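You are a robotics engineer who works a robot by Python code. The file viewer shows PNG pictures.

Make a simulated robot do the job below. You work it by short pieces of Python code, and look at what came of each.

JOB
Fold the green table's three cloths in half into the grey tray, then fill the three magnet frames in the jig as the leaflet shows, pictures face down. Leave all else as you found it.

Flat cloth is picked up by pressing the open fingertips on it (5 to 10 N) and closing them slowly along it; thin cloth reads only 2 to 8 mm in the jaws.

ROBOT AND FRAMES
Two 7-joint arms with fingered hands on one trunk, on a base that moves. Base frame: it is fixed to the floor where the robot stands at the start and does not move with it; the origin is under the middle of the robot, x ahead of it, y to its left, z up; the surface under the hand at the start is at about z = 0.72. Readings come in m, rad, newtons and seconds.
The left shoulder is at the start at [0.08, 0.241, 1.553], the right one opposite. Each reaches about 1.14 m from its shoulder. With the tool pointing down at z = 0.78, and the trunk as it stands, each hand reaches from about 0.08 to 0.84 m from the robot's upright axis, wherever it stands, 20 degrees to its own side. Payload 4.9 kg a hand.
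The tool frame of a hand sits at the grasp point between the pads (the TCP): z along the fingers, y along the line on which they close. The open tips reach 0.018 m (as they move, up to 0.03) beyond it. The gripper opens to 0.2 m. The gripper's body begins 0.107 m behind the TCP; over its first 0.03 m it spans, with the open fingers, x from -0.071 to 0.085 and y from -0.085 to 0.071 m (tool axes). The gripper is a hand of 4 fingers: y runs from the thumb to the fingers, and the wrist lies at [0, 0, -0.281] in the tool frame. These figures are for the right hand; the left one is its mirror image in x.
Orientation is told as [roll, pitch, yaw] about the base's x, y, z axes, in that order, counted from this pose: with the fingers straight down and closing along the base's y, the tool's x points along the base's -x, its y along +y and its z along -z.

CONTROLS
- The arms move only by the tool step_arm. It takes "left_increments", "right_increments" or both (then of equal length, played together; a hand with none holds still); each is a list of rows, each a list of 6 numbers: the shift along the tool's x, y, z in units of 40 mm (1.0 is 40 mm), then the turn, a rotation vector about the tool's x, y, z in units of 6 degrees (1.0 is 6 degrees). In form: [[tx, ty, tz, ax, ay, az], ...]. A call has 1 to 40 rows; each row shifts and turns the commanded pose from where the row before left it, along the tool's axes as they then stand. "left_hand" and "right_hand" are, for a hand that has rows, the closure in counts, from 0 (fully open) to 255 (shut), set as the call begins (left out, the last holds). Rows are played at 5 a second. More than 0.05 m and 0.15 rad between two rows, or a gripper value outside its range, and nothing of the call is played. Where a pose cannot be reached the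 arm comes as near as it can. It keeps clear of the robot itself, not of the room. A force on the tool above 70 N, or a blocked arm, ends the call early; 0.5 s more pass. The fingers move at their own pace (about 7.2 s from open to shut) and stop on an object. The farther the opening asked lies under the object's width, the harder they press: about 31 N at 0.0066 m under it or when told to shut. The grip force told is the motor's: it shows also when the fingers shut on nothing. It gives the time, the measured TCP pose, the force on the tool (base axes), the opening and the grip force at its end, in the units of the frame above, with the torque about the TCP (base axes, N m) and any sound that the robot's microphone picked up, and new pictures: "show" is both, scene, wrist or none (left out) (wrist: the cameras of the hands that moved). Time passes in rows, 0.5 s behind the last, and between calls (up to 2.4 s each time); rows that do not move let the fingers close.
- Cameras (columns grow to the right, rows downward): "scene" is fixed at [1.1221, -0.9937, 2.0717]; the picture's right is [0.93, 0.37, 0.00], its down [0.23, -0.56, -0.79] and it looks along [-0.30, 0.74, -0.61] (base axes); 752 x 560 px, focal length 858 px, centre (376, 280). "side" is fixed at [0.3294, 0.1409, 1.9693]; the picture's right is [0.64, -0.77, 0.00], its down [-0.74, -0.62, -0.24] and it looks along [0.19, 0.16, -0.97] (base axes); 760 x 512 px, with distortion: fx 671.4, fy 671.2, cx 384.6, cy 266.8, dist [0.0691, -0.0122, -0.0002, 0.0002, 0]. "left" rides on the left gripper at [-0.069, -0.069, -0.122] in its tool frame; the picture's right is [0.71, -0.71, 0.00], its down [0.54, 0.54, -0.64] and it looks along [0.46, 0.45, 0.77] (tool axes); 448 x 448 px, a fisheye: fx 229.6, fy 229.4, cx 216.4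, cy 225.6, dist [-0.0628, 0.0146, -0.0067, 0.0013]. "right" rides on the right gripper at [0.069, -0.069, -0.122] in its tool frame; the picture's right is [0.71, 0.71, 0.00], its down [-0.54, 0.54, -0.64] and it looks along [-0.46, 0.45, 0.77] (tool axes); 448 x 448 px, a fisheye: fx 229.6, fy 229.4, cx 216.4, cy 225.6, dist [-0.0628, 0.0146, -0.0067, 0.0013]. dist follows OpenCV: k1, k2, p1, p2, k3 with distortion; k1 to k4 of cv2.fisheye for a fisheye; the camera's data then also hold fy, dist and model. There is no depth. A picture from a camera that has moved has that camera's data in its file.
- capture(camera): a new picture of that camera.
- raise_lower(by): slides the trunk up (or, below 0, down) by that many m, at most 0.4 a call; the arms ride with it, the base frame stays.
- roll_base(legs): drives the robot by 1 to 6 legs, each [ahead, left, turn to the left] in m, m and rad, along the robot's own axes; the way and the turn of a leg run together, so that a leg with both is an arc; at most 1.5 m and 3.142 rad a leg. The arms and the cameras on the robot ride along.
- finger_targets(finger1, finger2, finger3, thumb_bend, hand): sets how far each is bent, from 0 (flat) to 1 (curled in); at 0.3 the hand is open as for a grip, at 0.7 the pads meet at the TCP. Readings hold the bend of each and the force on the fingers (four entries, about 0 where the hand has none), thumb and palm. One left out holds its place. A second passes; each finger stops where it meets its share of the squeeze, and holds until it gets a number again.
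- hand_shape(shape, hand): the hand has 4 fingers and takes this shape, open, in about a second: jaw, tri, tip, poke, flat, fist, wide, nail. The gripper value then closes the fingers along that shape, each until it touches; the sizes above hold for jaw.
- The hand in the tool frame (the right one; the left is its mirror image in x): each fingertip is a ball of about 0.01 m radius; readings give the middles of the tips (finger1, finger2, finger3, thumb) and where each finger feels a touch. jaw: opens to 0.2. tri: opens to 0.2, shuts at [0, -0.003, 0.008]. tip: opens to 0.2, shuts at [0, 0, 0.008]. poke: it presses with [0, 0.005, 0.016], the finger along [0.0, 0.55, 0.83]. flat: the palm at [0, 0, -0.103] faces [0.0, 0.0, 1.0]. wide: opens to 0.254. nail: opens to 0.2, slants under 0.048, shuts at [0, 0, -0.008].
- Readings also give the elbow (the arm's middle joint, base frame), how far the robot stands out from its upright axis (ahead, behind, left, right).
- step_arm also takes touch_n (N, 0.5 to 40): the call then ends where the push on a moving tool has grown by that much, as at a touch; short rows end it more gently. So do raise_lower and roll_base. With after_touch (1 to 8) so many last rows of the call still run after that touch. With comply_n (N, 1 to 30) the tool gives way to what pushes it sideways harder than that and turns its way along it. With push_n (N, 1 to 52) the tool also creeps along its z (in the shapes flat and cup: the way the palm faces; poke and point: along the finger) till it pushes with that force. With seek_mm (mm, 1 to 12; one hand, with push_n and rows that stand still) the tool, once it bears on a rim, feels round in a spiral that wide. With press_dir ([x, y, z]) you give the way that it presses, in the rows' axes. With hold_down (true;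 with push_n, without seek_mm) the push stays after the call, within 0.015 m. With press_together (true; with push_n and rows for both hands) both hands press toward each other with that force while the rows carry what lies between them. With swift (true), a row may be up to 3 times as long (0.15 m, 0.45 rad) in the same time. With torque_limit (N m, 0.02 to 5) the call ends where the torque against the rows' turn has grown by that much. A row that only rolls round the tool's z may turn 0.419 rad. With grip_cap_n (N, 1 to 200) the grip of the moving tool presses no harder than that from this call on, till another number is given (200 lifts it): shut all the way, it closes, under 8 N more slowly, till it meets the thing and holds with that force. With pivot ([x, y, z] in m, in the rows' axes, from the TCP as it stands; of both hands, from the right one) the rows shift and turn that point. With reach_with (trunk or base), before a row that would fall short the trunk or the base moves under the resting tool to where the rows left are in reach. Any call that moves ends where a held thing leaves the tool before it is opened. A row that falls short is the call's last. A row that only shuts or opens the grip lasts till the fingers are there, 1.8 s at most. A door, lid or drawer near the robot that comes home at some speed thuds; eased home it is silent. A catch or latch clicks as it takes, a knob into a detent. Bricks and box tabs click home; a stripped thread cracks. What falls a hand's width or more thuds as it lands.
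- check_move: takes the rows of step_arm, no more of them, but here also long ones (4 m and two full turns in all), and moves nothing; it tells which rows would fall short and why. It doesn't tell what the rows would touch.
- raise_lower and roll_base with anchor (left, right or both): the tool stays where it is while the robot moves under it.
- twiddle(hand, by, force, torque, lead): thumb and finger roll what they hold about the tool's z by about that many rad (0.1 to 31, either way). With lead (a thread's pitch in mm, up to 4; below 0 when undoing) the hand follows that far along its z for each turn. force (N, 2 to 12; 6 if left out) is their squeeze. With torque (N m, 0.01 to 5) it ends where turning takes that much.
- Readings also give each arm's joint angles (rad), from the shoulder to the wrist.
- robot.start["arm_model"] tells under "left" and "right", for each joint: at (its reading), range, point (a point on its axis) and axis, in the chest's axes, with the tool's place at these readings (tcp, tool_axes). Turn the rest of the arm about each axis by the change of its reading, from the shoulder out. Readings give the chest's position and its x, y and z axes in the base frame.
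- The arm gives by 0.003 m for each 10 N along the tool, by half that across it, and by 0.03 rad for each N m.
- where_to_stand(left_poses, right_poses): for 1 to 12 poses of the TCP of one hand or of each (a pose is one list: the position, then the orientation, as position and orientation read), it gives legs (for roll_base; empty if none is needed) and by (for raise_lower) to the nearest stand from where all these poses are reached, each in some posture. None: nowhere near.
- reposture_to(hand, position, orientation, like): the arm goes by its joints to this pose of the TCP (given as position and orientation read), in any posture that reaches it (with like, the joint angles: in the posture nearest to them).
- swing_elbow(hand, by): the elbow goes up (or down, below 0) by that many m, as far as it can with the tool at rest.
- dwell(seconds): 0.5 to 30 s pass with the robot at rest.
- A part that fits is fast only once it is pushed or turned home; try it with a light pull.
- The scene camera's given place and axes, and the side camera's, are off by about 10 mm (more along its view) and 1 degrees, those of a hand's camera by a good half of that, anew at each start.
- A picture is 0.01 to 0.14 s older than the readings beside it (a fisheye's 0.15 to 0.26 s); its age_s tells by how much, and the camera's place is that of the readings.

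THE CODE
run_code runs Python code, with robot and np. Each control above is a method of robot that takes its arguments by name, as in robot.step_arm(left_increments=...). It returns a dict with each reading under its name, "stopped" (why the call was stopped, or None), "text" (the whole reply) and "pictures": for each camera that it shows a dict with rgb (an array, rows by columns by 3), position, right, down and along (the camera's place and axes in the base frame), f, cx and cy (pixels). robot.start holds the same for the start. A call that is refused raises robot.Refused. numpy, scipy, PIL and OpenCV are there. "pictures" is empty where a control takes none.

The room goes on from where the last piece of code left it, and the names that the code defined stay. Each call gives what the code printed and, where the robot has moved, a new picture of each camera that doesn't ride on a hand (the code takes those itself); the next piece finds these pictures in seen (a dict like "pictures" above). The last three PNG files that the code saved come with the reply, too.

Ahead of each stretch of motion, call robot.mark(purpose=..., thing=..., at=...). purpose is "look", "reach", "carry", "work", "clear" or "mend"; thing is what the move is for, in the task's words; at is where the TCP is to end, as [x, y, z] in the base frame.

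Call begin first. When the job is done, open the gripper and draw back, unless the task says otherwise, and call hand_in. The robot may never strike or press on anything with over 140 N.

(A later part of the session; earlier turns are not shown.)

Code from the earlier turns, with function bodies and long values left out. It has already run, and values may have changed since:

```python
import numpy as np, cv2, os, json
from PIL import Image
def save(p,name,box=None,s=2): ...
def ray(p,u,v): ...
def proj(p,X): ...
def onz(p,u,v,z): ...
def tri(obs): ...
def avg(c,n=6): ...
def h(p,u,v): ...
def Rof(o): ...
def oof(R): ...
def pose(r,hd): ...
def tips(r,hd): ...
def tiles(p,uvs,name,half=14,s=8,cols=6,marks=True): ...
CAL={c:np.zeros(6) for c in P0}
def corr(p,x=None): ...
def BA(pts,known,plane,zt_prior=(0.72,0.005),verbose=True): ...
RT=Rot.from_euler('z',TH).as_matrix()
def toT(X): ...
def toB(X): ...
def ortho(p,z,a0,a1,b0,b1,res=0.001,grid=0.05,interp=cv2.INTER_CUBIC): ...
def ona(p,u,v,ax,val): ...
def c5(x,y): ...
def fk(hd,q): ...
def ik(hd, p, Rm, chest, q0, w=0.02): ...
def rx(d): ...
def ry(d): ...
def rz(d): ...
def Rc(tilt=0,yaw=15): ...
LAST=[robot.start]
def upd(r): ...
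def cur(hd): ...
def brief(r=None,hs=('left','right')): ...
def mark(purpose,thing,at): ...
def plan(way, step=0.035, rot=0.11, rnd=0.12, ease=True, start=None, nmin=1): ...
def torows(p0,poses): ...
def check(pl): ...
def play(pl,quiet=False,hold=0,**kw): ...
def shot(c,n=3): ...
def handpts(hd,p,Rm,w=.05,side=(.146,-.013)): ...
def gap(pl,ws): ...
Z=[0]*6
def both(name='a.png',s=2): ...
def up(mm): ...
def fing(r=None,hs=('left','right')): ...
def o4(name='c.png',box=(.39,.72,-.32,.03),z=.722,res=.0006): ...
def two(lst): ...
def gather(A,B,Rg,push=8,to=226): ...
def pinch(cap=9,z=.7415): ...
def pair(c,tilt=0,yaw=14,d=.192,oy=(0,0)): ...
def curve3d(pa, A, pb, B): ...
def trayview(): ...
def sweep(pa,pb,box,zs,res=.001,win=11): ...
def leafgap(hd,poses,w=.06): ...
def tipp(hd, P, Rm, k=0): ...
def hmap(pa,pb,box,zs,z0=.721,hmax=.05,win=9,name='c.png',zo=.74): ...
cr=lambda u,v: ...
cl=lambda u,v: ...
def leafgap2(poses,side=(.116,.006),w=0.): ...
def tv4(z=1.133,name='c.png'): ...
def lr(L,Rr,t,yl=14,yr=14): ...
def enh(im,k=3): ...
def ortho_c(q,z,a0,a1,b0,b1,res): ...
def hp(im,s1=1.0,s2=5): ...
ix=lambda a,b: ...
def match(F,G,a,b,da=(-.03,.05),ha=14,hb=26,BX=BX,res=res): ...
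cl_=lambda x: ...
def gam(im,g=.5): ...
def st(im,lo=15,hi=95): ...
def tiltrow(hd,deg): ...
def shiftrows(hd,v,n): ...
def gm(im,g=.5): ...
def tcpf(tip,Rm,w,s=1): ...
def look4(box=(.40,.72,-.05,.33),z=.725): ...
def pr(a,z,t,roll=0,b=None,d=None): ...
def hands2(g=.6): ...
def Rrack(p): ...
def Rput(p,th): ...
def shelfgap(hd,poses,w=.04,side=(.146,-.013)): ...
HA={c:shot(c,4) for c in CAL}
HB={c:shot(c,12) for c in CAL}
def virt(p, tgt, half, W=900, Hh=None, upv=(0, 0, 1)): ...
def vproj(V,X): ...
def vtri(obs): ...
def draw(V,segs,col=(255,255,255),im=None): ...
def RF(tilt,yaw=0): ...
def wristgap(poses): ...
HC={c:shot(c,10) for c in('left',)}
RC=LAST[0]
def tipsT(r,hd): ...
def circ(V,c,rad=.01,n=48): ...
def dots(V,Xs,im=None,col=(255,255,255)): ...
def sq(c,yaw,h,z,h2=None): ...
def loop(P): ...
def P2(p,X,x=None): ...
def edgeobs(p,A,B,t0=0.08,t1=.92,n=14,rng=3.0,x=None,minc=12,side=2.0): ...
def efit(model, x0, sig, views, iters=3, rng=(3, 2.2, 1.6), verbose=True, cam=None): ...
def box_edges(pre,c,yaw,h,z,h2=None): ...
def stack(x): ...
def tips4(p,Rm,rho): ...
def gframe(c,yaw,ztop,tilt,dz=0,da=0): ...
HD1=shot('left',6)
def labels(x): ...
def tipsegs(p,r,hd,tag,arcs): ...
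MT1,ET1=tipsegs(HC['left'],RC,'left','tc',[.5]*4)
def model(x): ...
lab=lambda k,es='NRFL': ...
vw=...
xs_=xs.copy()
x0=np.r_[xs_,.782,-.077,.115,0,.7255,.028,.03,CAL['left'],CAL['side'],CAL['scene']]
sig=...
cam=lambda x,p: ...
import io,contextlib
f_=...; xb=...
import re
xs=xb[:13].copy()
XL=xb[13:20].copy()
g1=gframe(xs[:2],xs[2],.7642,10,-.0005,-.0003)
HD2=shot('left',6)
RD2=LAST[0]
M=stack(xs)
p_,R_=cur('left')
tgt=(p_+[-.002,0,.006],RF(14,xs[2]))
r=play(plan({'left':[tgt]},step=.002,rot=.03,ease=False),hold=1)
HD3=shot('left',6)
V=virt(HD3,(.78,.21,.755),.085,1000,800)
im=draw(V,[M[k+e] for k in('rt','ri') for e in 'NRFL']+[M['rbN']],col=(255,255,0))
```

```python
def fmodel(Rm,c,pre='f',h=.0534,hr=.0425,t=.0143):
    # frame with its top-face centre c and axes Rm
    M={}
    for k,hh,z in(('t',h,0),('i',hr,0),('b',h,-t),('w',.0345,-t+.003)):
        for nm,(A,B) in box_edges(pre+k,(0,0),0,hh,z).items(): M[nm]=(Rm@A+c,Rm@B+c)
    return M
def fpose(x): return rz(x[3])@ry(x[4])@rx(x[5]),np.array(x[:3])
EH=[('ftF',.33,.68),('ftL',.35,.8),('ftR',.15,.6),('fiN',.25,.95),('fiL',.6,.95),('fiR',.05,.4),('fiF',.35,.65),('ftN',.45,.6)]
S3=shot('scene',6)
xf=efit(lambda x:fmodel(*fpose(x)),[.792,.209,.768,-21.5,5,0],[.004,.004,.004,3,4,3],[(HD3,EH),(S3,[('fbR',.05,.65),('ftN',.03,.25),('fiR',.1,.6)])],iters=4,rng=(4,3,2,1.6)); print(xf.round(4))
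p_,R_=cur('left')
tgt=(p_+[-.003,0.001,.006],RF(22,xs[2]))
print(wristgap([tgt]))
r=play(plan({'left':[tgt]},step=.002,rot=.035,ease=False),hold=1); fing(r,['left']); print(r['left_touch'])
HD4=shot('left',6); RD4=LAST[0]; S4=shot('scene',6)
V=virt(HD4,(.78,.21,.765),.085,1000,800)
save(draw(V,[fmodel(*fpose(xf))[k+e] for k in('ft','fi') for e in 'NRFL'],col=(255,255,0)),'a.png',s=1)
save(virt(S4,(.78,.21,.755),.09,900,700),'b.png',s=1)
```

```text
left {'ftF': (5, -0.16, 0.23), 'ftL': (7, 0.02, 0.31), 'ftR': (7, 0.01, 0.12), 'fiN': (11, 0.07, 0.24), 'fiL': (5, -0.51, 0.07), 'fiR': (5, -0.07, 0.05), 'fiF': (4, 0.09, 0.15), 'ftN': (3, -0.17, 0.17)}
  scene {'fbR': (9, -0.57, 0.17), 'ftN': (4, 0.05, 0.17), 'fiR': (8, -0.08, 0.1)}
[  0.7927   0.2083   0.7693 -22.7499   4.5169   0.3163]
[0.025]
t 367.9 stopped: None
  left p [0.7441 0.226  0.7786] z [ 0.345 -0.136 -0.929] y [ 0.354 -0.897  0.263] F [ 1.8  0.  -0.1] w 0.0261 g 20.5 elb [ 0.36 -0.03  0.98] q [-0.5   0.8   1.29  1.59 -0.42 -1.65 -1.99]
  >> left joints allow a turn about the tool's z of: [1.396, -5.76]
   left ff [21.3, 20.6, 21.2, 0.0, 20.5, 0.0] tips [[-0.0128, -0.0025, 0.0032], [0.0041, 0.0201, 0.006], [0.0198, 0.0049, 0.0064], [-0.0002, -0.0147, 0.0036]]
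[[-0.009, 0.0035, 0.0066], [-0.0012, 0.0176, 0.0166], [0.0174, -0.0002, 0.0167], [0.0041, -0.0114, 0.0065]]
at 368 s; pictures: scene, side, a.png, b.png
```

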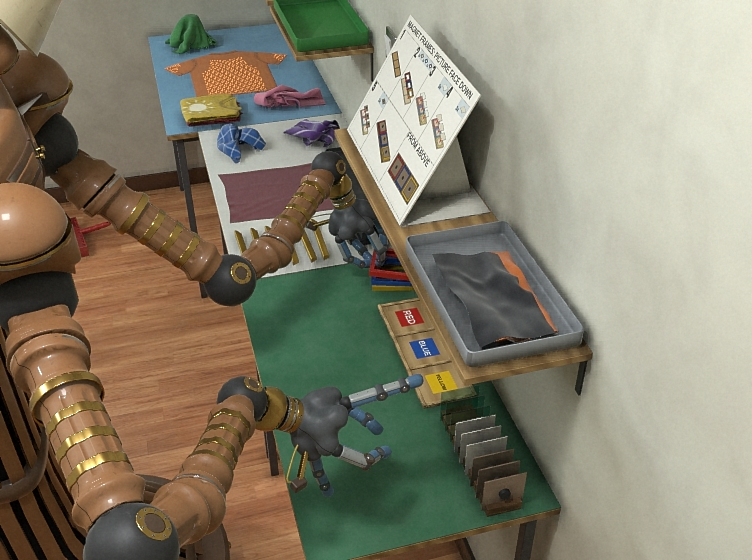

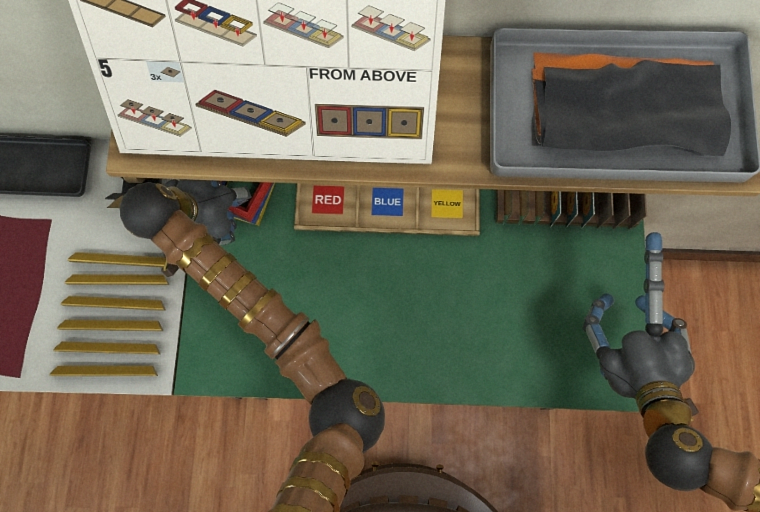

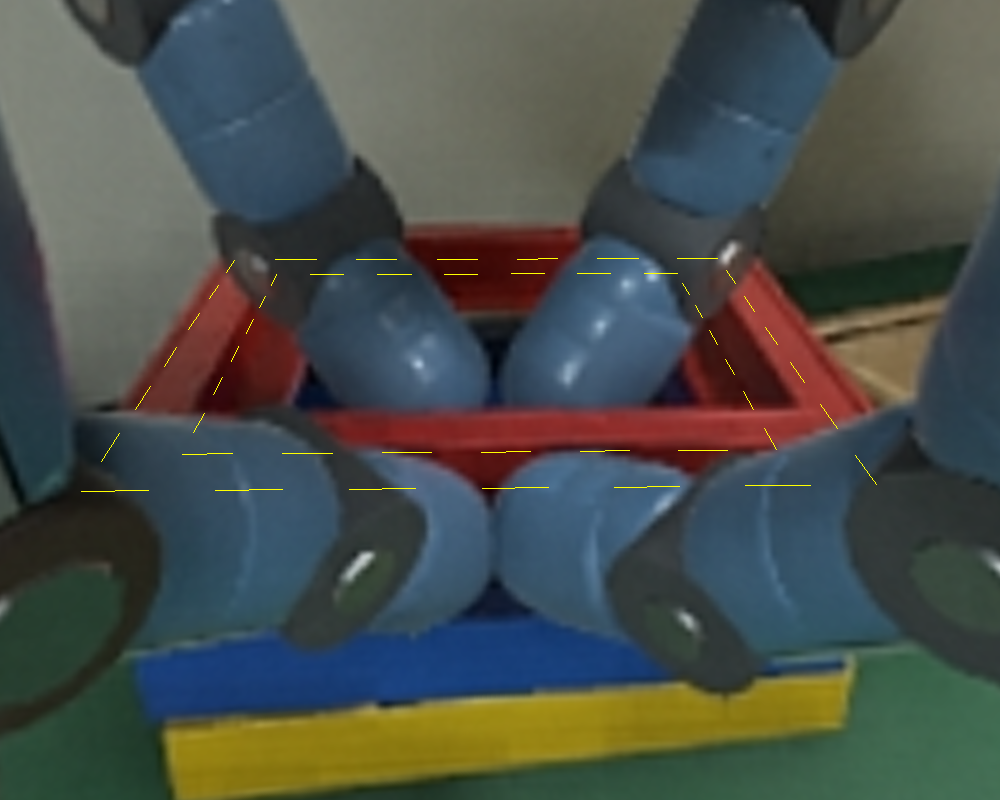

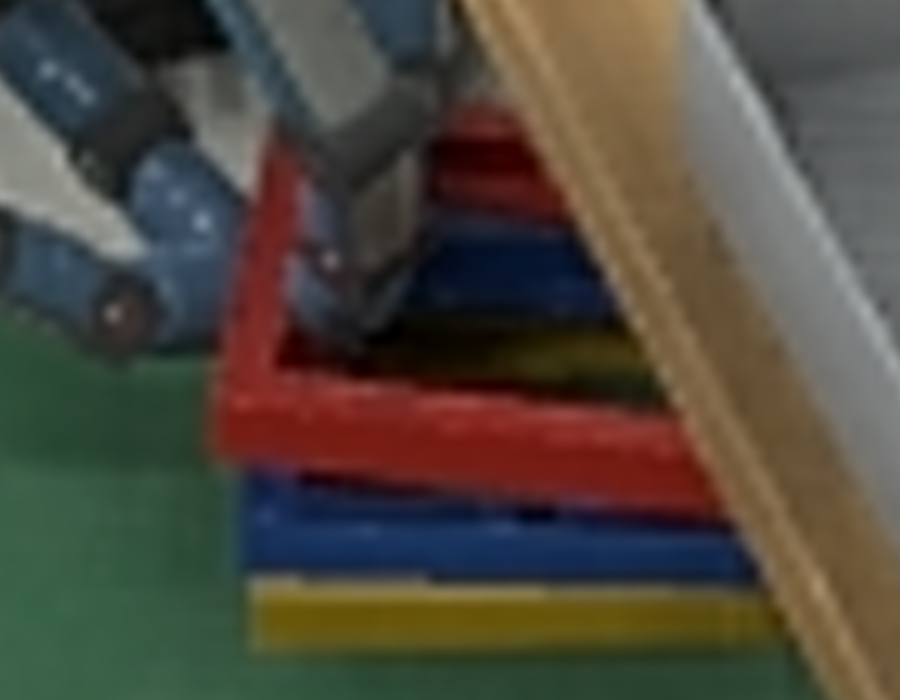

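```python
EH=[('ftF',.36,.64),('ftL',.25,.7),('ftR',.2,.7),('fiN',.28,.95),('fiL',.55,.9),('fiR',.05,.45),('ftN',.45,.58)]
xf4=efit(lambda x:fmodel(*fpose(x)),[.791,.209,.775,-22.7,4,0],[.004,.004,.004,3,4,3],[(HD4,EH),(S4,[('fbR',.05,.6),('ftN',.03,.25),('fiR',.1,.55)])],iters=4,rng=(4,3,2,1.6)); print(xf4.round(4))
H5=shot('left',6); S5=shot('scene',6)
xf5=efit(lambda x:fmodel(*fpose(x)),xf4,[.004,.004,.004,3,4,3],[(H5,EH),(S5,[('fbR',.05,.6),('ftN',.03,.25),('fiR',.1,.55)])],iters=3,rng=(3,2,1.6)); print(xf5.round(4))
def inhand(Rf_,cf,hd='left',r=None):
    p,Rm=pose(r or LAST[0],hd); p,Rm=toT(p),RT.T@Rm; return Rm.T@Rf_,Rm.T@(cf-p)
def handfor(Rf_,cf,G): Rm=Rf_@G[0].T; return cf-Rm@G[1],Rm
G=inhand(*fpose(xf5))
print('tips in frame',((tipsT(LAST[0],'left')-xf5[:3])@fpose(xf5)[0]).round(4))
# jig walls
V=virt(HB['left'],(.76,.04,.727),.09,1200,700); V2=virt(HB['side'],(.76,.04,.727),.09,1200,700,upv=(1,0,0))
Image.fromarray(np.vstack([V['rgb'],V2['rgb']])).save('a.png')
```

```text
left {'ftF': (4, -0.04, 0.35), 'ftL': (7, 0.18, 0.12), 'ftR': (7, -0.07, 0.78), 'fiN': (10, 0.18, 0.26), 'fiL': (5, -0.74, 0.1), 'fiR': (6, -0.06, 0.09), 'ftN': (4, -0.45, 0.49)}
  scene {'fbR': (8, -0.48, 0.18), 'ftN': (4, 0.09, 0.4), 'fiR': (7, -0.02, 0.1)}
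[  0.7916   0.2059   0.7766 -22.6116   3.9482   0.7362]
  left {'ftF': (4, -0.02, 0.33), 'ftL': (7, 0.17, 0.13), 'ftR': (7, -0.08, 0.78), 'fiN': (10, 0.19, 0.29), 'fiL': (5, -0.75, 0.11), 'fiR': (6, -0.06, 0.06), 'ftN': (4, -0.48, 0.48)}
  scene {'fbR': (8, -0.48, 0.19), 'ftN': (4, 0.09, 0.41), 'fiR': (7, -0.01, 0.1)}
[  0.7916   0.2059   0.7767 -22.5821   3.9322   0.7889]
tips in frame [[-0.0598 -0.0073 -0.0091]
 [-0.0333 -0.0106  0.0006]
 [-0.0333  0.0112  0.    ]
 [-0.0597  0.0102 -0.0096]]
at 368 s; pictures: a.png
```

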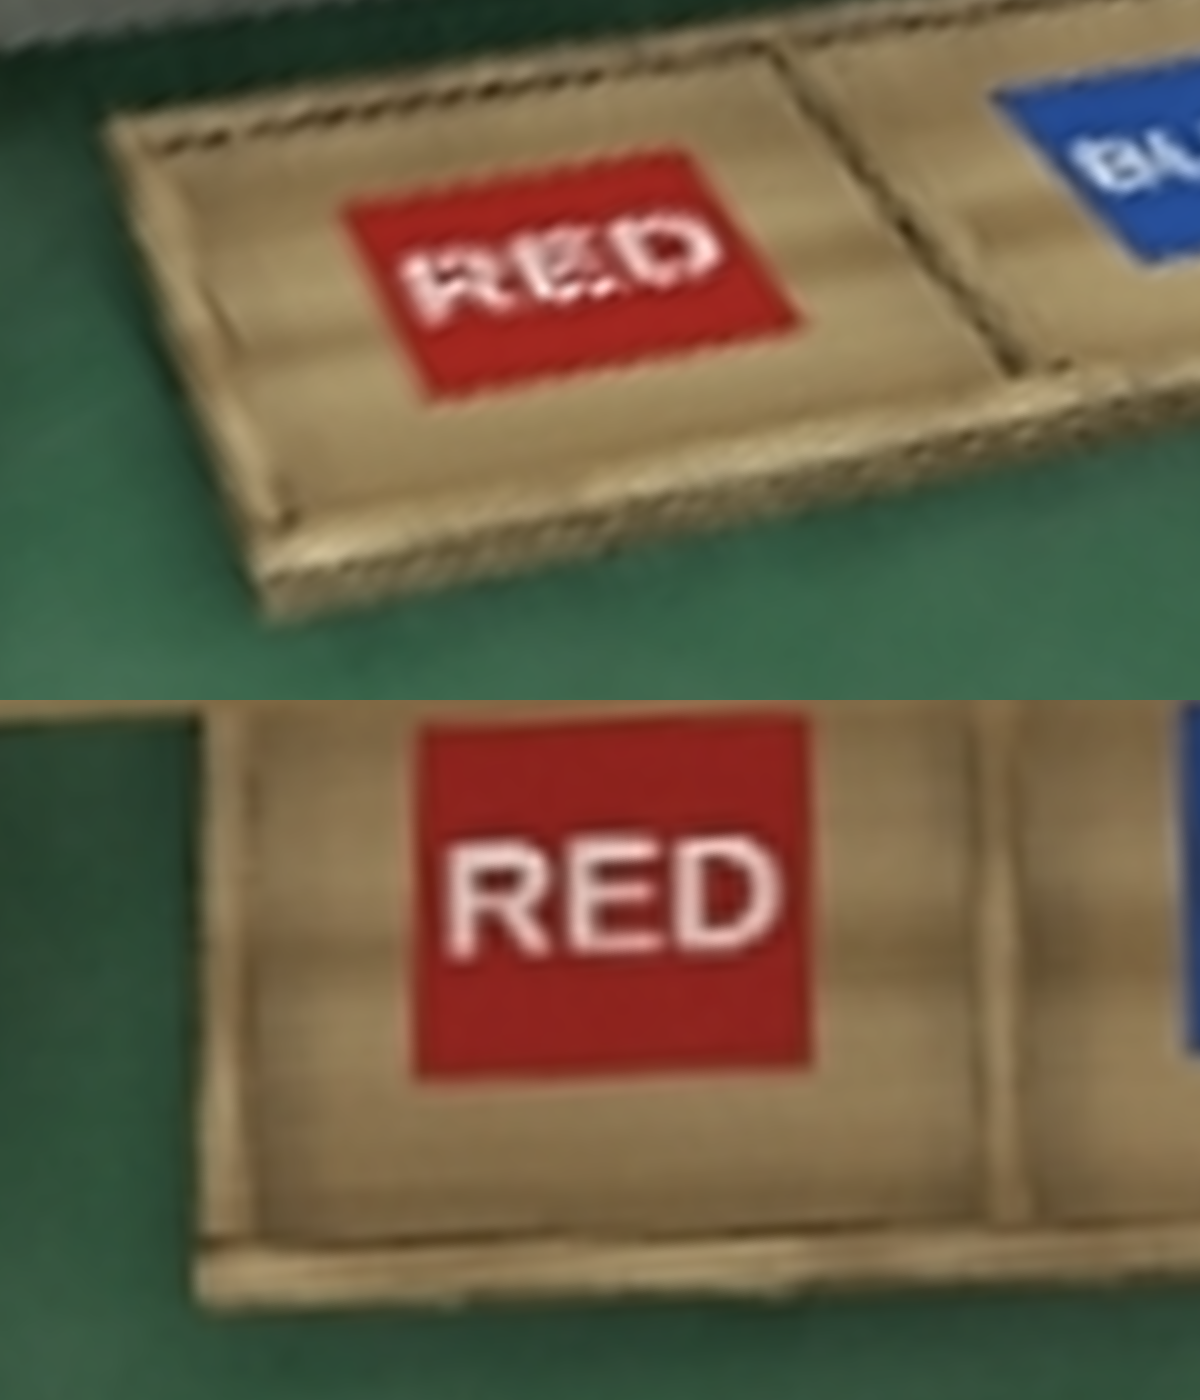

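```python
PK={'r':np.array([XL[0],XL[1]+XL[2]]),'b':np.array([XL[0],XL[1]]),'y':np.array([XL[0],XL[1]-XL[2]])}; ZF=XL[4]; print(PK,ZF)
w1=handfor(rz(-20)@ry(3.5),np.array([.788,.19,.780]),G)
w2=handfor(rz(-4)@ry(3.5),np.array([.784,.075,.776]),G)
w3=handfor(ry(4),np.r_[PK['r'],ZF+.0143+.0037+.011],G)
pl=plan({'left':[w1,w2,w3]},step=[.01,.016,.01],rot=.05,rnd=.15); print(wristgap(pl['left'][1]),w3[0])
mark('carry','red frame',w3[0]-[0,0,.011])
r=play(pl); fing(r,['left'])
def jig(x,c=None):   # walls of the jig from the label fit
    M={}
    for k in 'rby':
        M.update(box_edges('P'+k,np.array(x[:2])+[0,(1-'rby'.index(k))*x[2]],x[3],.055,x[4]+.004))
    M.update(box_edges('J',x[:2],x[3],.0615,.721,.178)); M.update(box_edges('JT',x[:2],x[3],.0615,x[4]+.004,.178)); return M
def lookF(k,Gf,name='a.png'):
    H={c:shot(c,6) for c in('left','side','scene')}; p,Rm=cur('left'); M=fmodel(Rm@Gf[0],p+Rm@Gf[1]); J=jig(XL); Lb=labels(XL)
    ims=[]
    for c,W,Hh in(('left',1400,800),('side',700,600),('scene',700,600)):
        V=virt(H[c],np.r_[PK[k]-[.015,0],.74],.1 if c=='left' else .08,W,Hh,upv=(1,0,0) if c=='side' else (0,0,1))
        im=draw(V,[M[q+e] for q in('ft','fi') for e in 'NRFL'],col=(255,255,0)); im=draw(V,[J['P'+k+e] for e in 'NRFL']+[J['JN']]+[Lb['L'+q+e] for q in 'rby' for e in 'NRFL'],col=(0,255,255),im=im); ims.append(im)
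    Image.fromarray(np.vstack([ims[0],np.hstack(ims[1:])])).save(name); return H
HF=lookF('r',G)
```

```text
{'r': array([0.7845, 0.0382]), 'b': array([ 0.7845, -0.0783]), 'y': array([ 0.7845, -0.1947])} 0.7266363491274267
[0.025 0.025 0.026 0.028 0.029 0.03  0.032 0.033 0.034 0.036 0.038 0.04  0.044 0.047 0.05  0.051] [0.733  0.0384 0.7576]
t 371.6 stopped: None
  left p [0.7319 0.0387 0.7583] z [ 0.373 -0.008 -0.928] y [ 0.669 -0.691  0.275] F [1.5 0.3 0.3] w 0.0265 g 20.4 elb [ 0.26 -0.16  0.98] q [-0.99  0.8   1.45  1.69 -0.59 -1.42 -1.34]
  >> left joints allow a turn about the tool's z of: [2.094, -5.236]
   left ff [22.5, 20.5, 21.0, 0.0, 19.1, 0.0] tips [[-0.0128, -0.0025, 0.0032], [0.0041, 0.0201, 0.006], [0.0198, 0.0049, 0.0064], [-0.0002, -0.0147, 0.0036]]
at 372 s; pictures: scene, side, a.png
```

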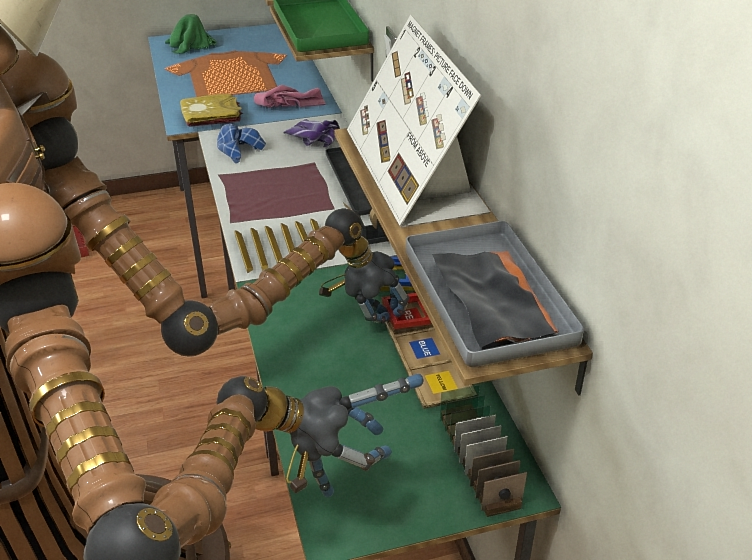

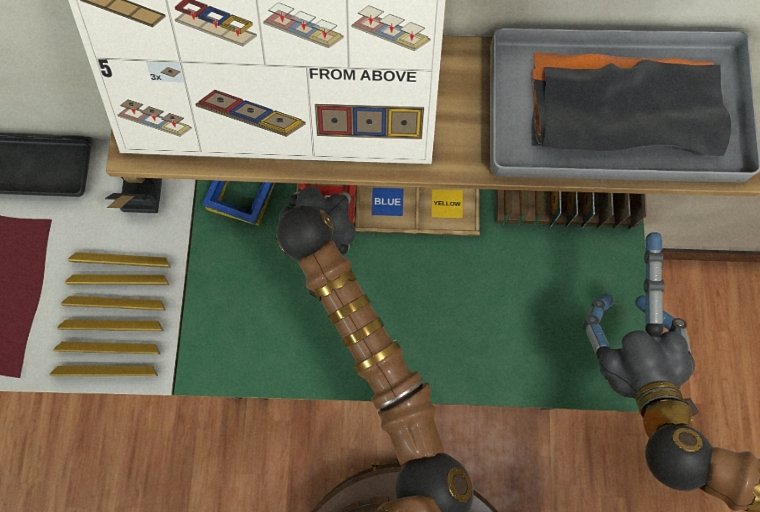

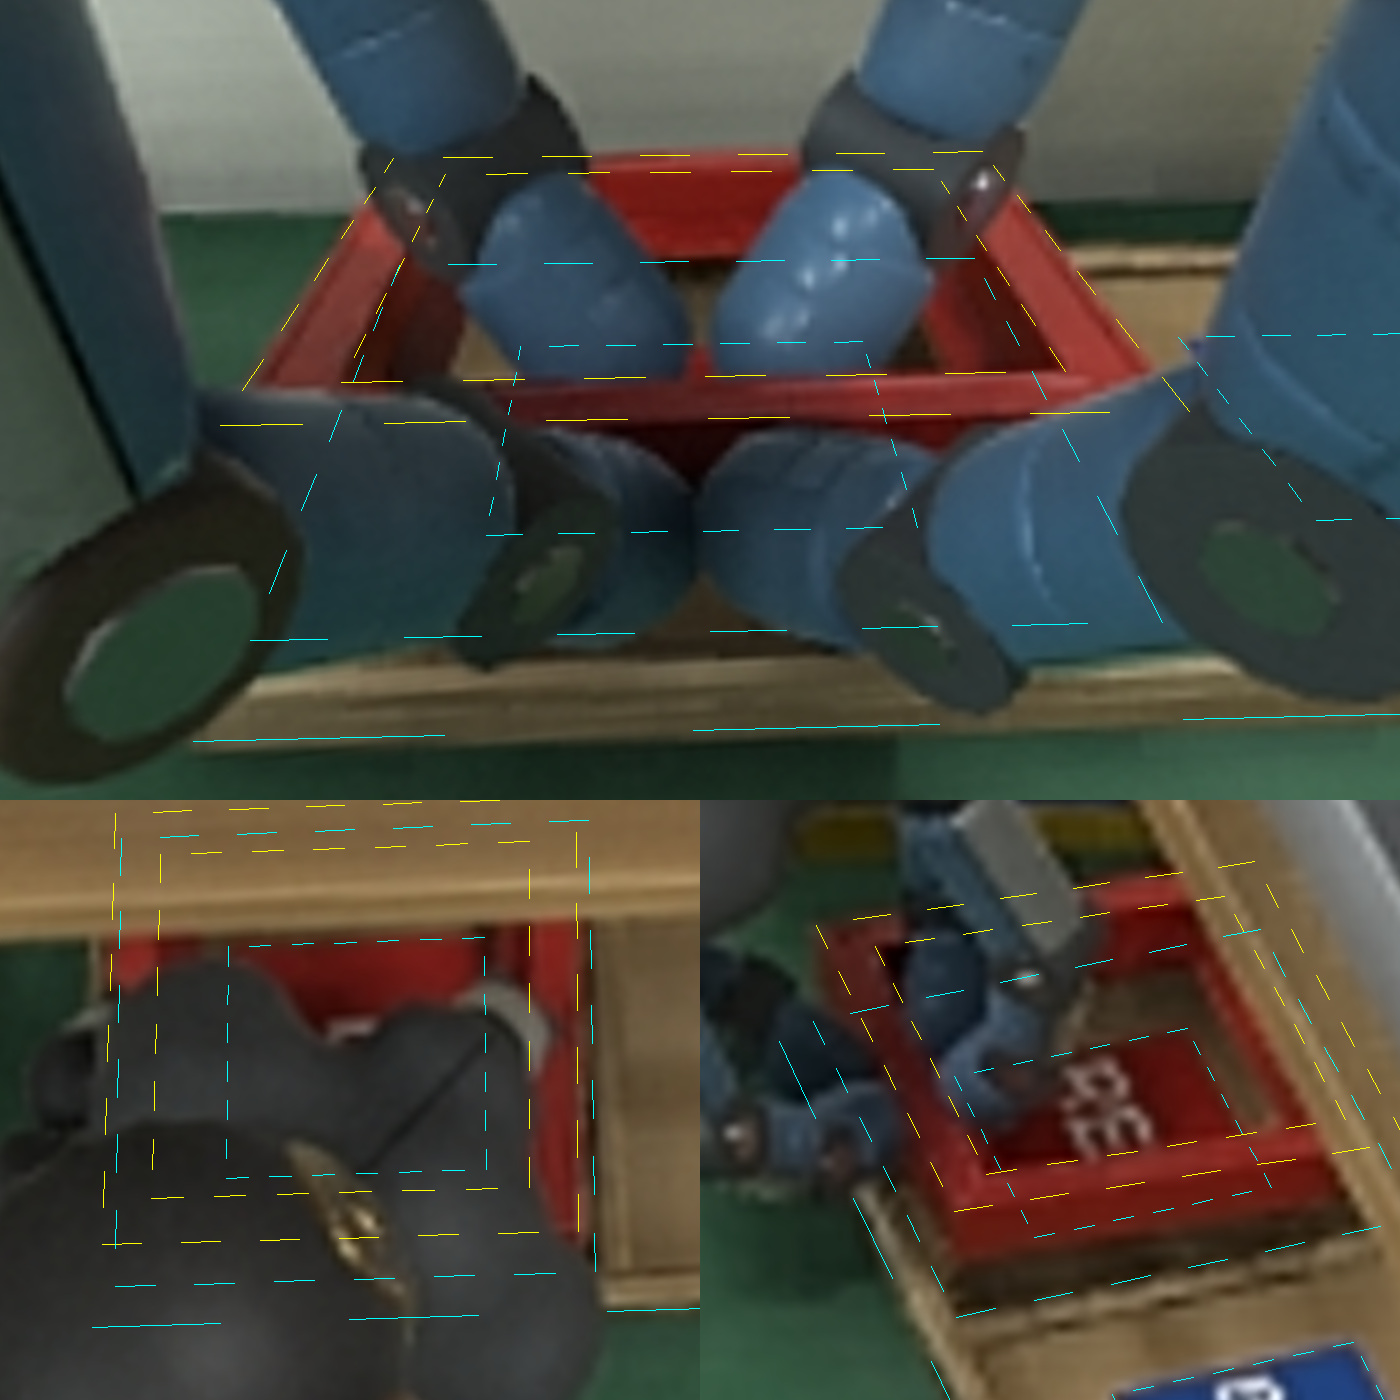

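```python
w4=handfor(ry(4),np.r_[PK['r']+[-.0002,0],ZF+.0143+.0037-.001],G)
r=play(plan({'left':[w4]},step=.003,rot=.05,ease=False),touch_n=6); fing(r,['left']); print(tipsT(r,'left'))
HF=lookF('r',G)
```

```text
t 373.2 stopped: stopped in row 5 (left hand): the force on the tool changed by as much as was asked; the commanded pose now lies on the row's line, as far along as the tool got
  left p [0.7323 0.039  0.7512] z [ 0.372 -0.007 -0.928] y [ 0.668 -0.692  0.273] F [ 0.  -0.3  1.9] w 0.0265 g 19.5 elb [ 0.26 -0.16  0.98] q [-0.99  0.8   1.46  1.68 -0.59 -1.41 -1.35]
  >> left joints allow a turn about the tool's z of: [2.094, -5.236]
  >> stopped in row 5 (left hand): the force on the tool changed by as much as was asked; the commanded pose now lies on the row's line, as far along as the tool got
   left ff [22.5, 21.3, 21.2, 0.0, 22.5, 0.0] tips [[-0.0128, -0.0025, 0.0032], [0.0041, 0.0201, 0.006], [0.0198, 0.0049, 0.0064], [-0.0002, -0.0147, 0.0036]]
[[0.7236 0.0315 0.7443]
 [0.7506 0.028  0.7522]
 [0.7507 0.0499 0.7516]
 [0.7237 0.049  0.7438]]
at 373 s; pictures: scene, side, a.png
```

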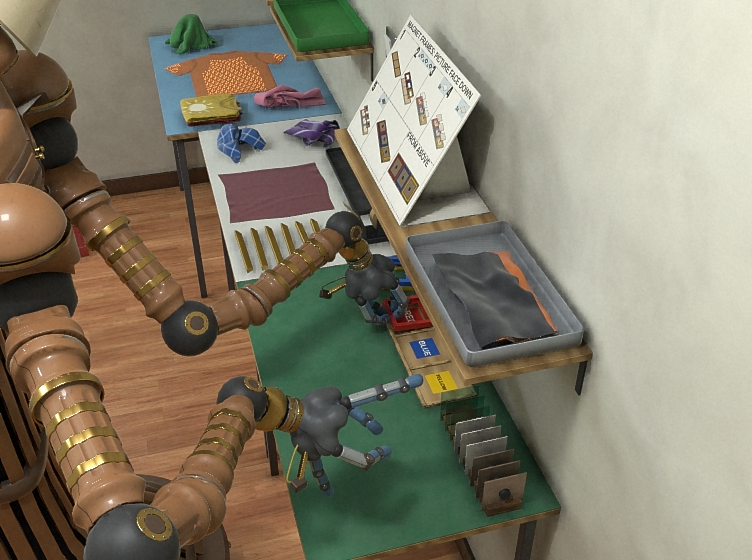

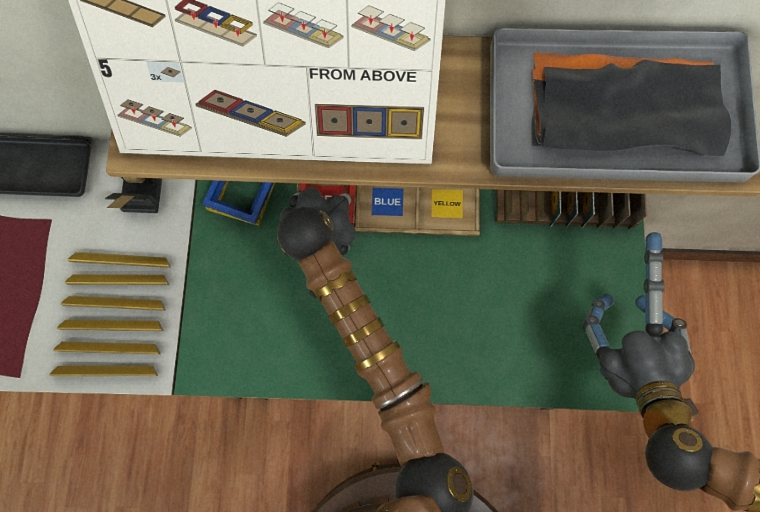

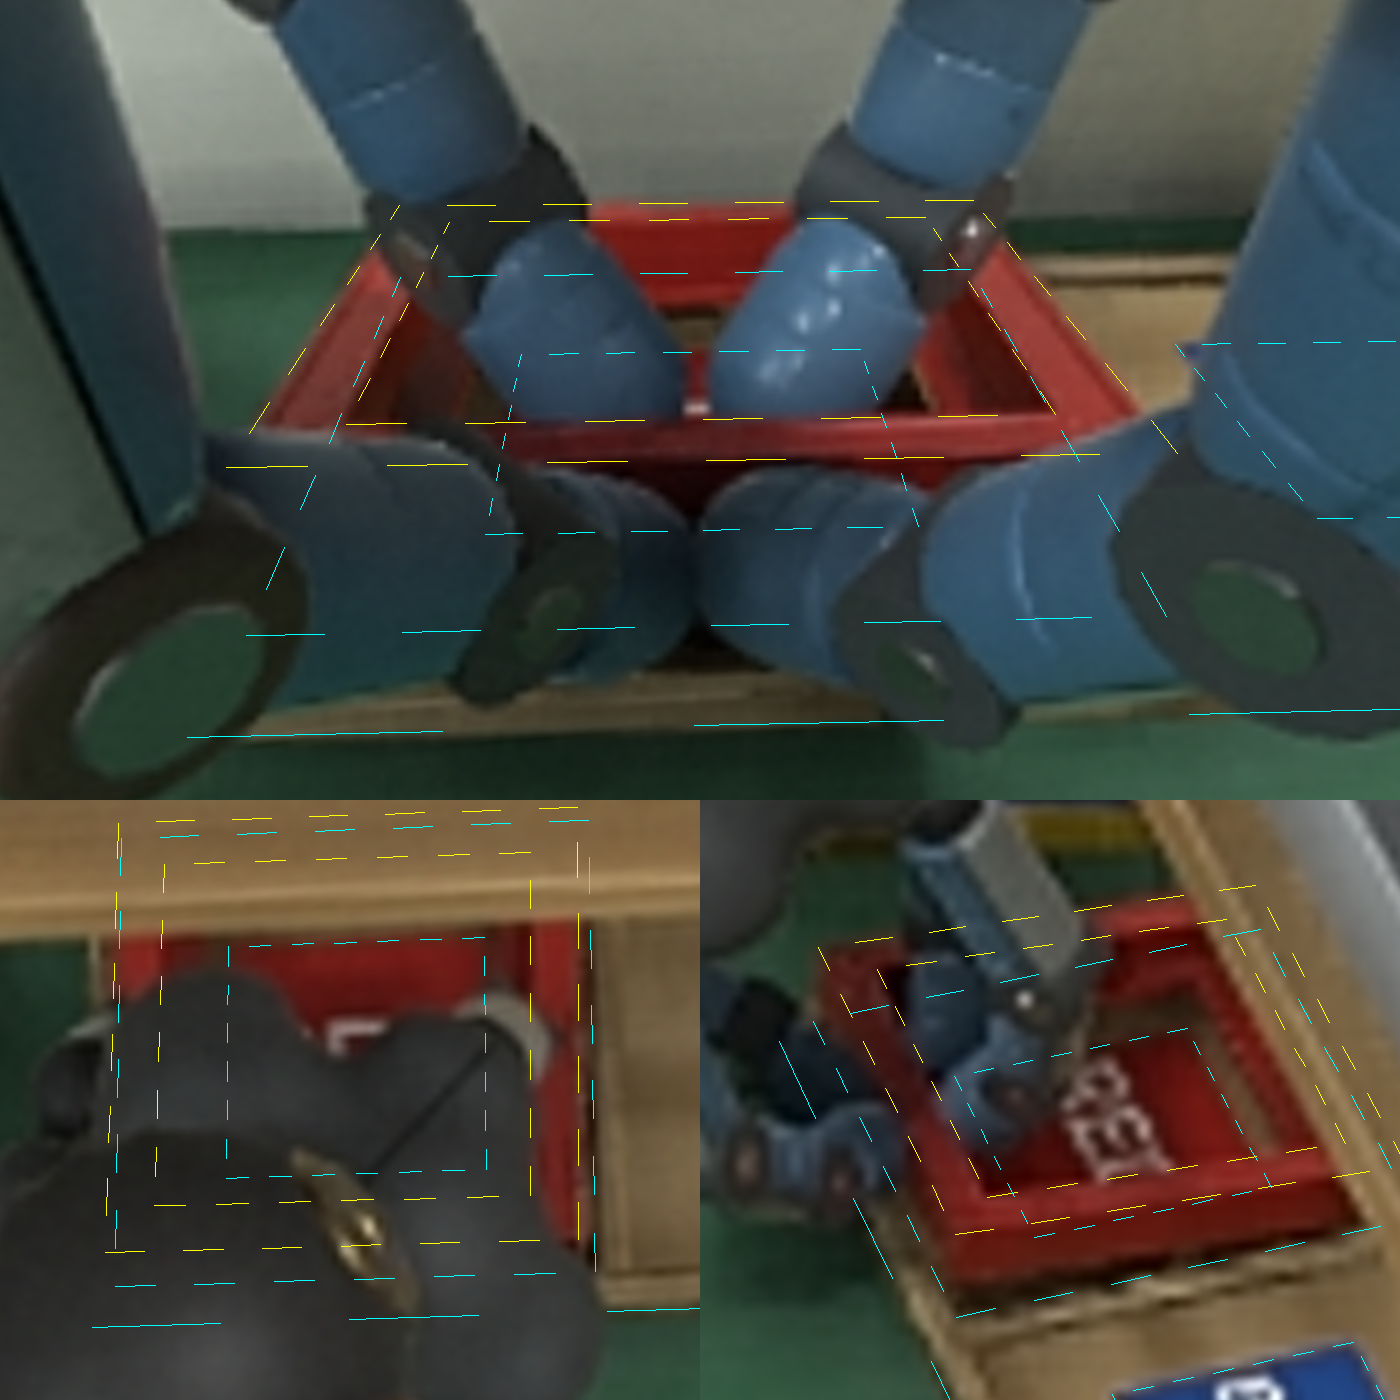

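```python
def about(pose_,c,Rr): p,Rm=pose_; return c+Rr@(p-c),Rr@Rm
T_=tipsT(LAST[0],'left'); piv=(T_[0]+T_[3])/2
w5=about(cur('left'),piv,ry(3.5)); w5=(w5[0]+[-.0008,-.0004,.0003],w5[1])
r=play(plan({'left':[w5]},rot=.025,ease=False)); fing(r,['left'])
HF0=lookF('r',G,'b.png')
mark('clear','red frame',w5[0])
r=upd(robot.step_arm(left_increments=[Z]*3,left_hand=204)); brief(r,['left']); fing(r,['left'])
Gr=inhand(np.eye(3),np.r_[PK['r'],ZF+.0143])
HF=lookF('r',Gr)
```

```text
t 374.3 stopped: None
  left p [0.7321 0.0383 0.7506] z [ 0.323 -0.005 -0.947] y [ 0.686 -0.687  0.238] F [ 1.4 -1.2  1. ] w 0.0261 g 20.1 elb [ 0.28 -0.16  0.99] q [-0.96  0.83  1.44  1.64 -0.64 -1.44 -1.33]
  >> left joints allow a turn about the tool's z of: [2.094, -5.061]
   left ff [22.2, 20.9, 21.3, 0.0, 20.3, 0.1] tips [[-0.0139, -0.0013, 0.0036], [0.0041, 0.0201, 0.006], [0.0198, 0.0049, 0.0064], [-0.0002, -0.0147, 0.0036]]
t 376.2 stopped: None
  left p [0.7314 0.0387 0.7523] z [ 0.319 -0.005 -0.948] y [ 0.689 -0.686  0.236] F [-0.9  0.   3.7] w 0.0409 g 0.0 elb [ 0.28 -0.16  0.99] q [-0.95  0.83  1.44  1.65 -0.64 -1.45 -1.33]
  >> left joints allow a turn about the tool's z of: [2.094, -5.061]
   left ff [4.7, 0.0, 0.0, 0.0, 0.0, 0.1] tips [[-0.0291, 0.0006, 0.0071], [0.0003, 0.029, 0.0084], [0.0295, -0.0003, 0.0082], [0.0006, -0.0301, 0.0078]]
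at 376 s; pictures: scene, side, b.png, a.png
```

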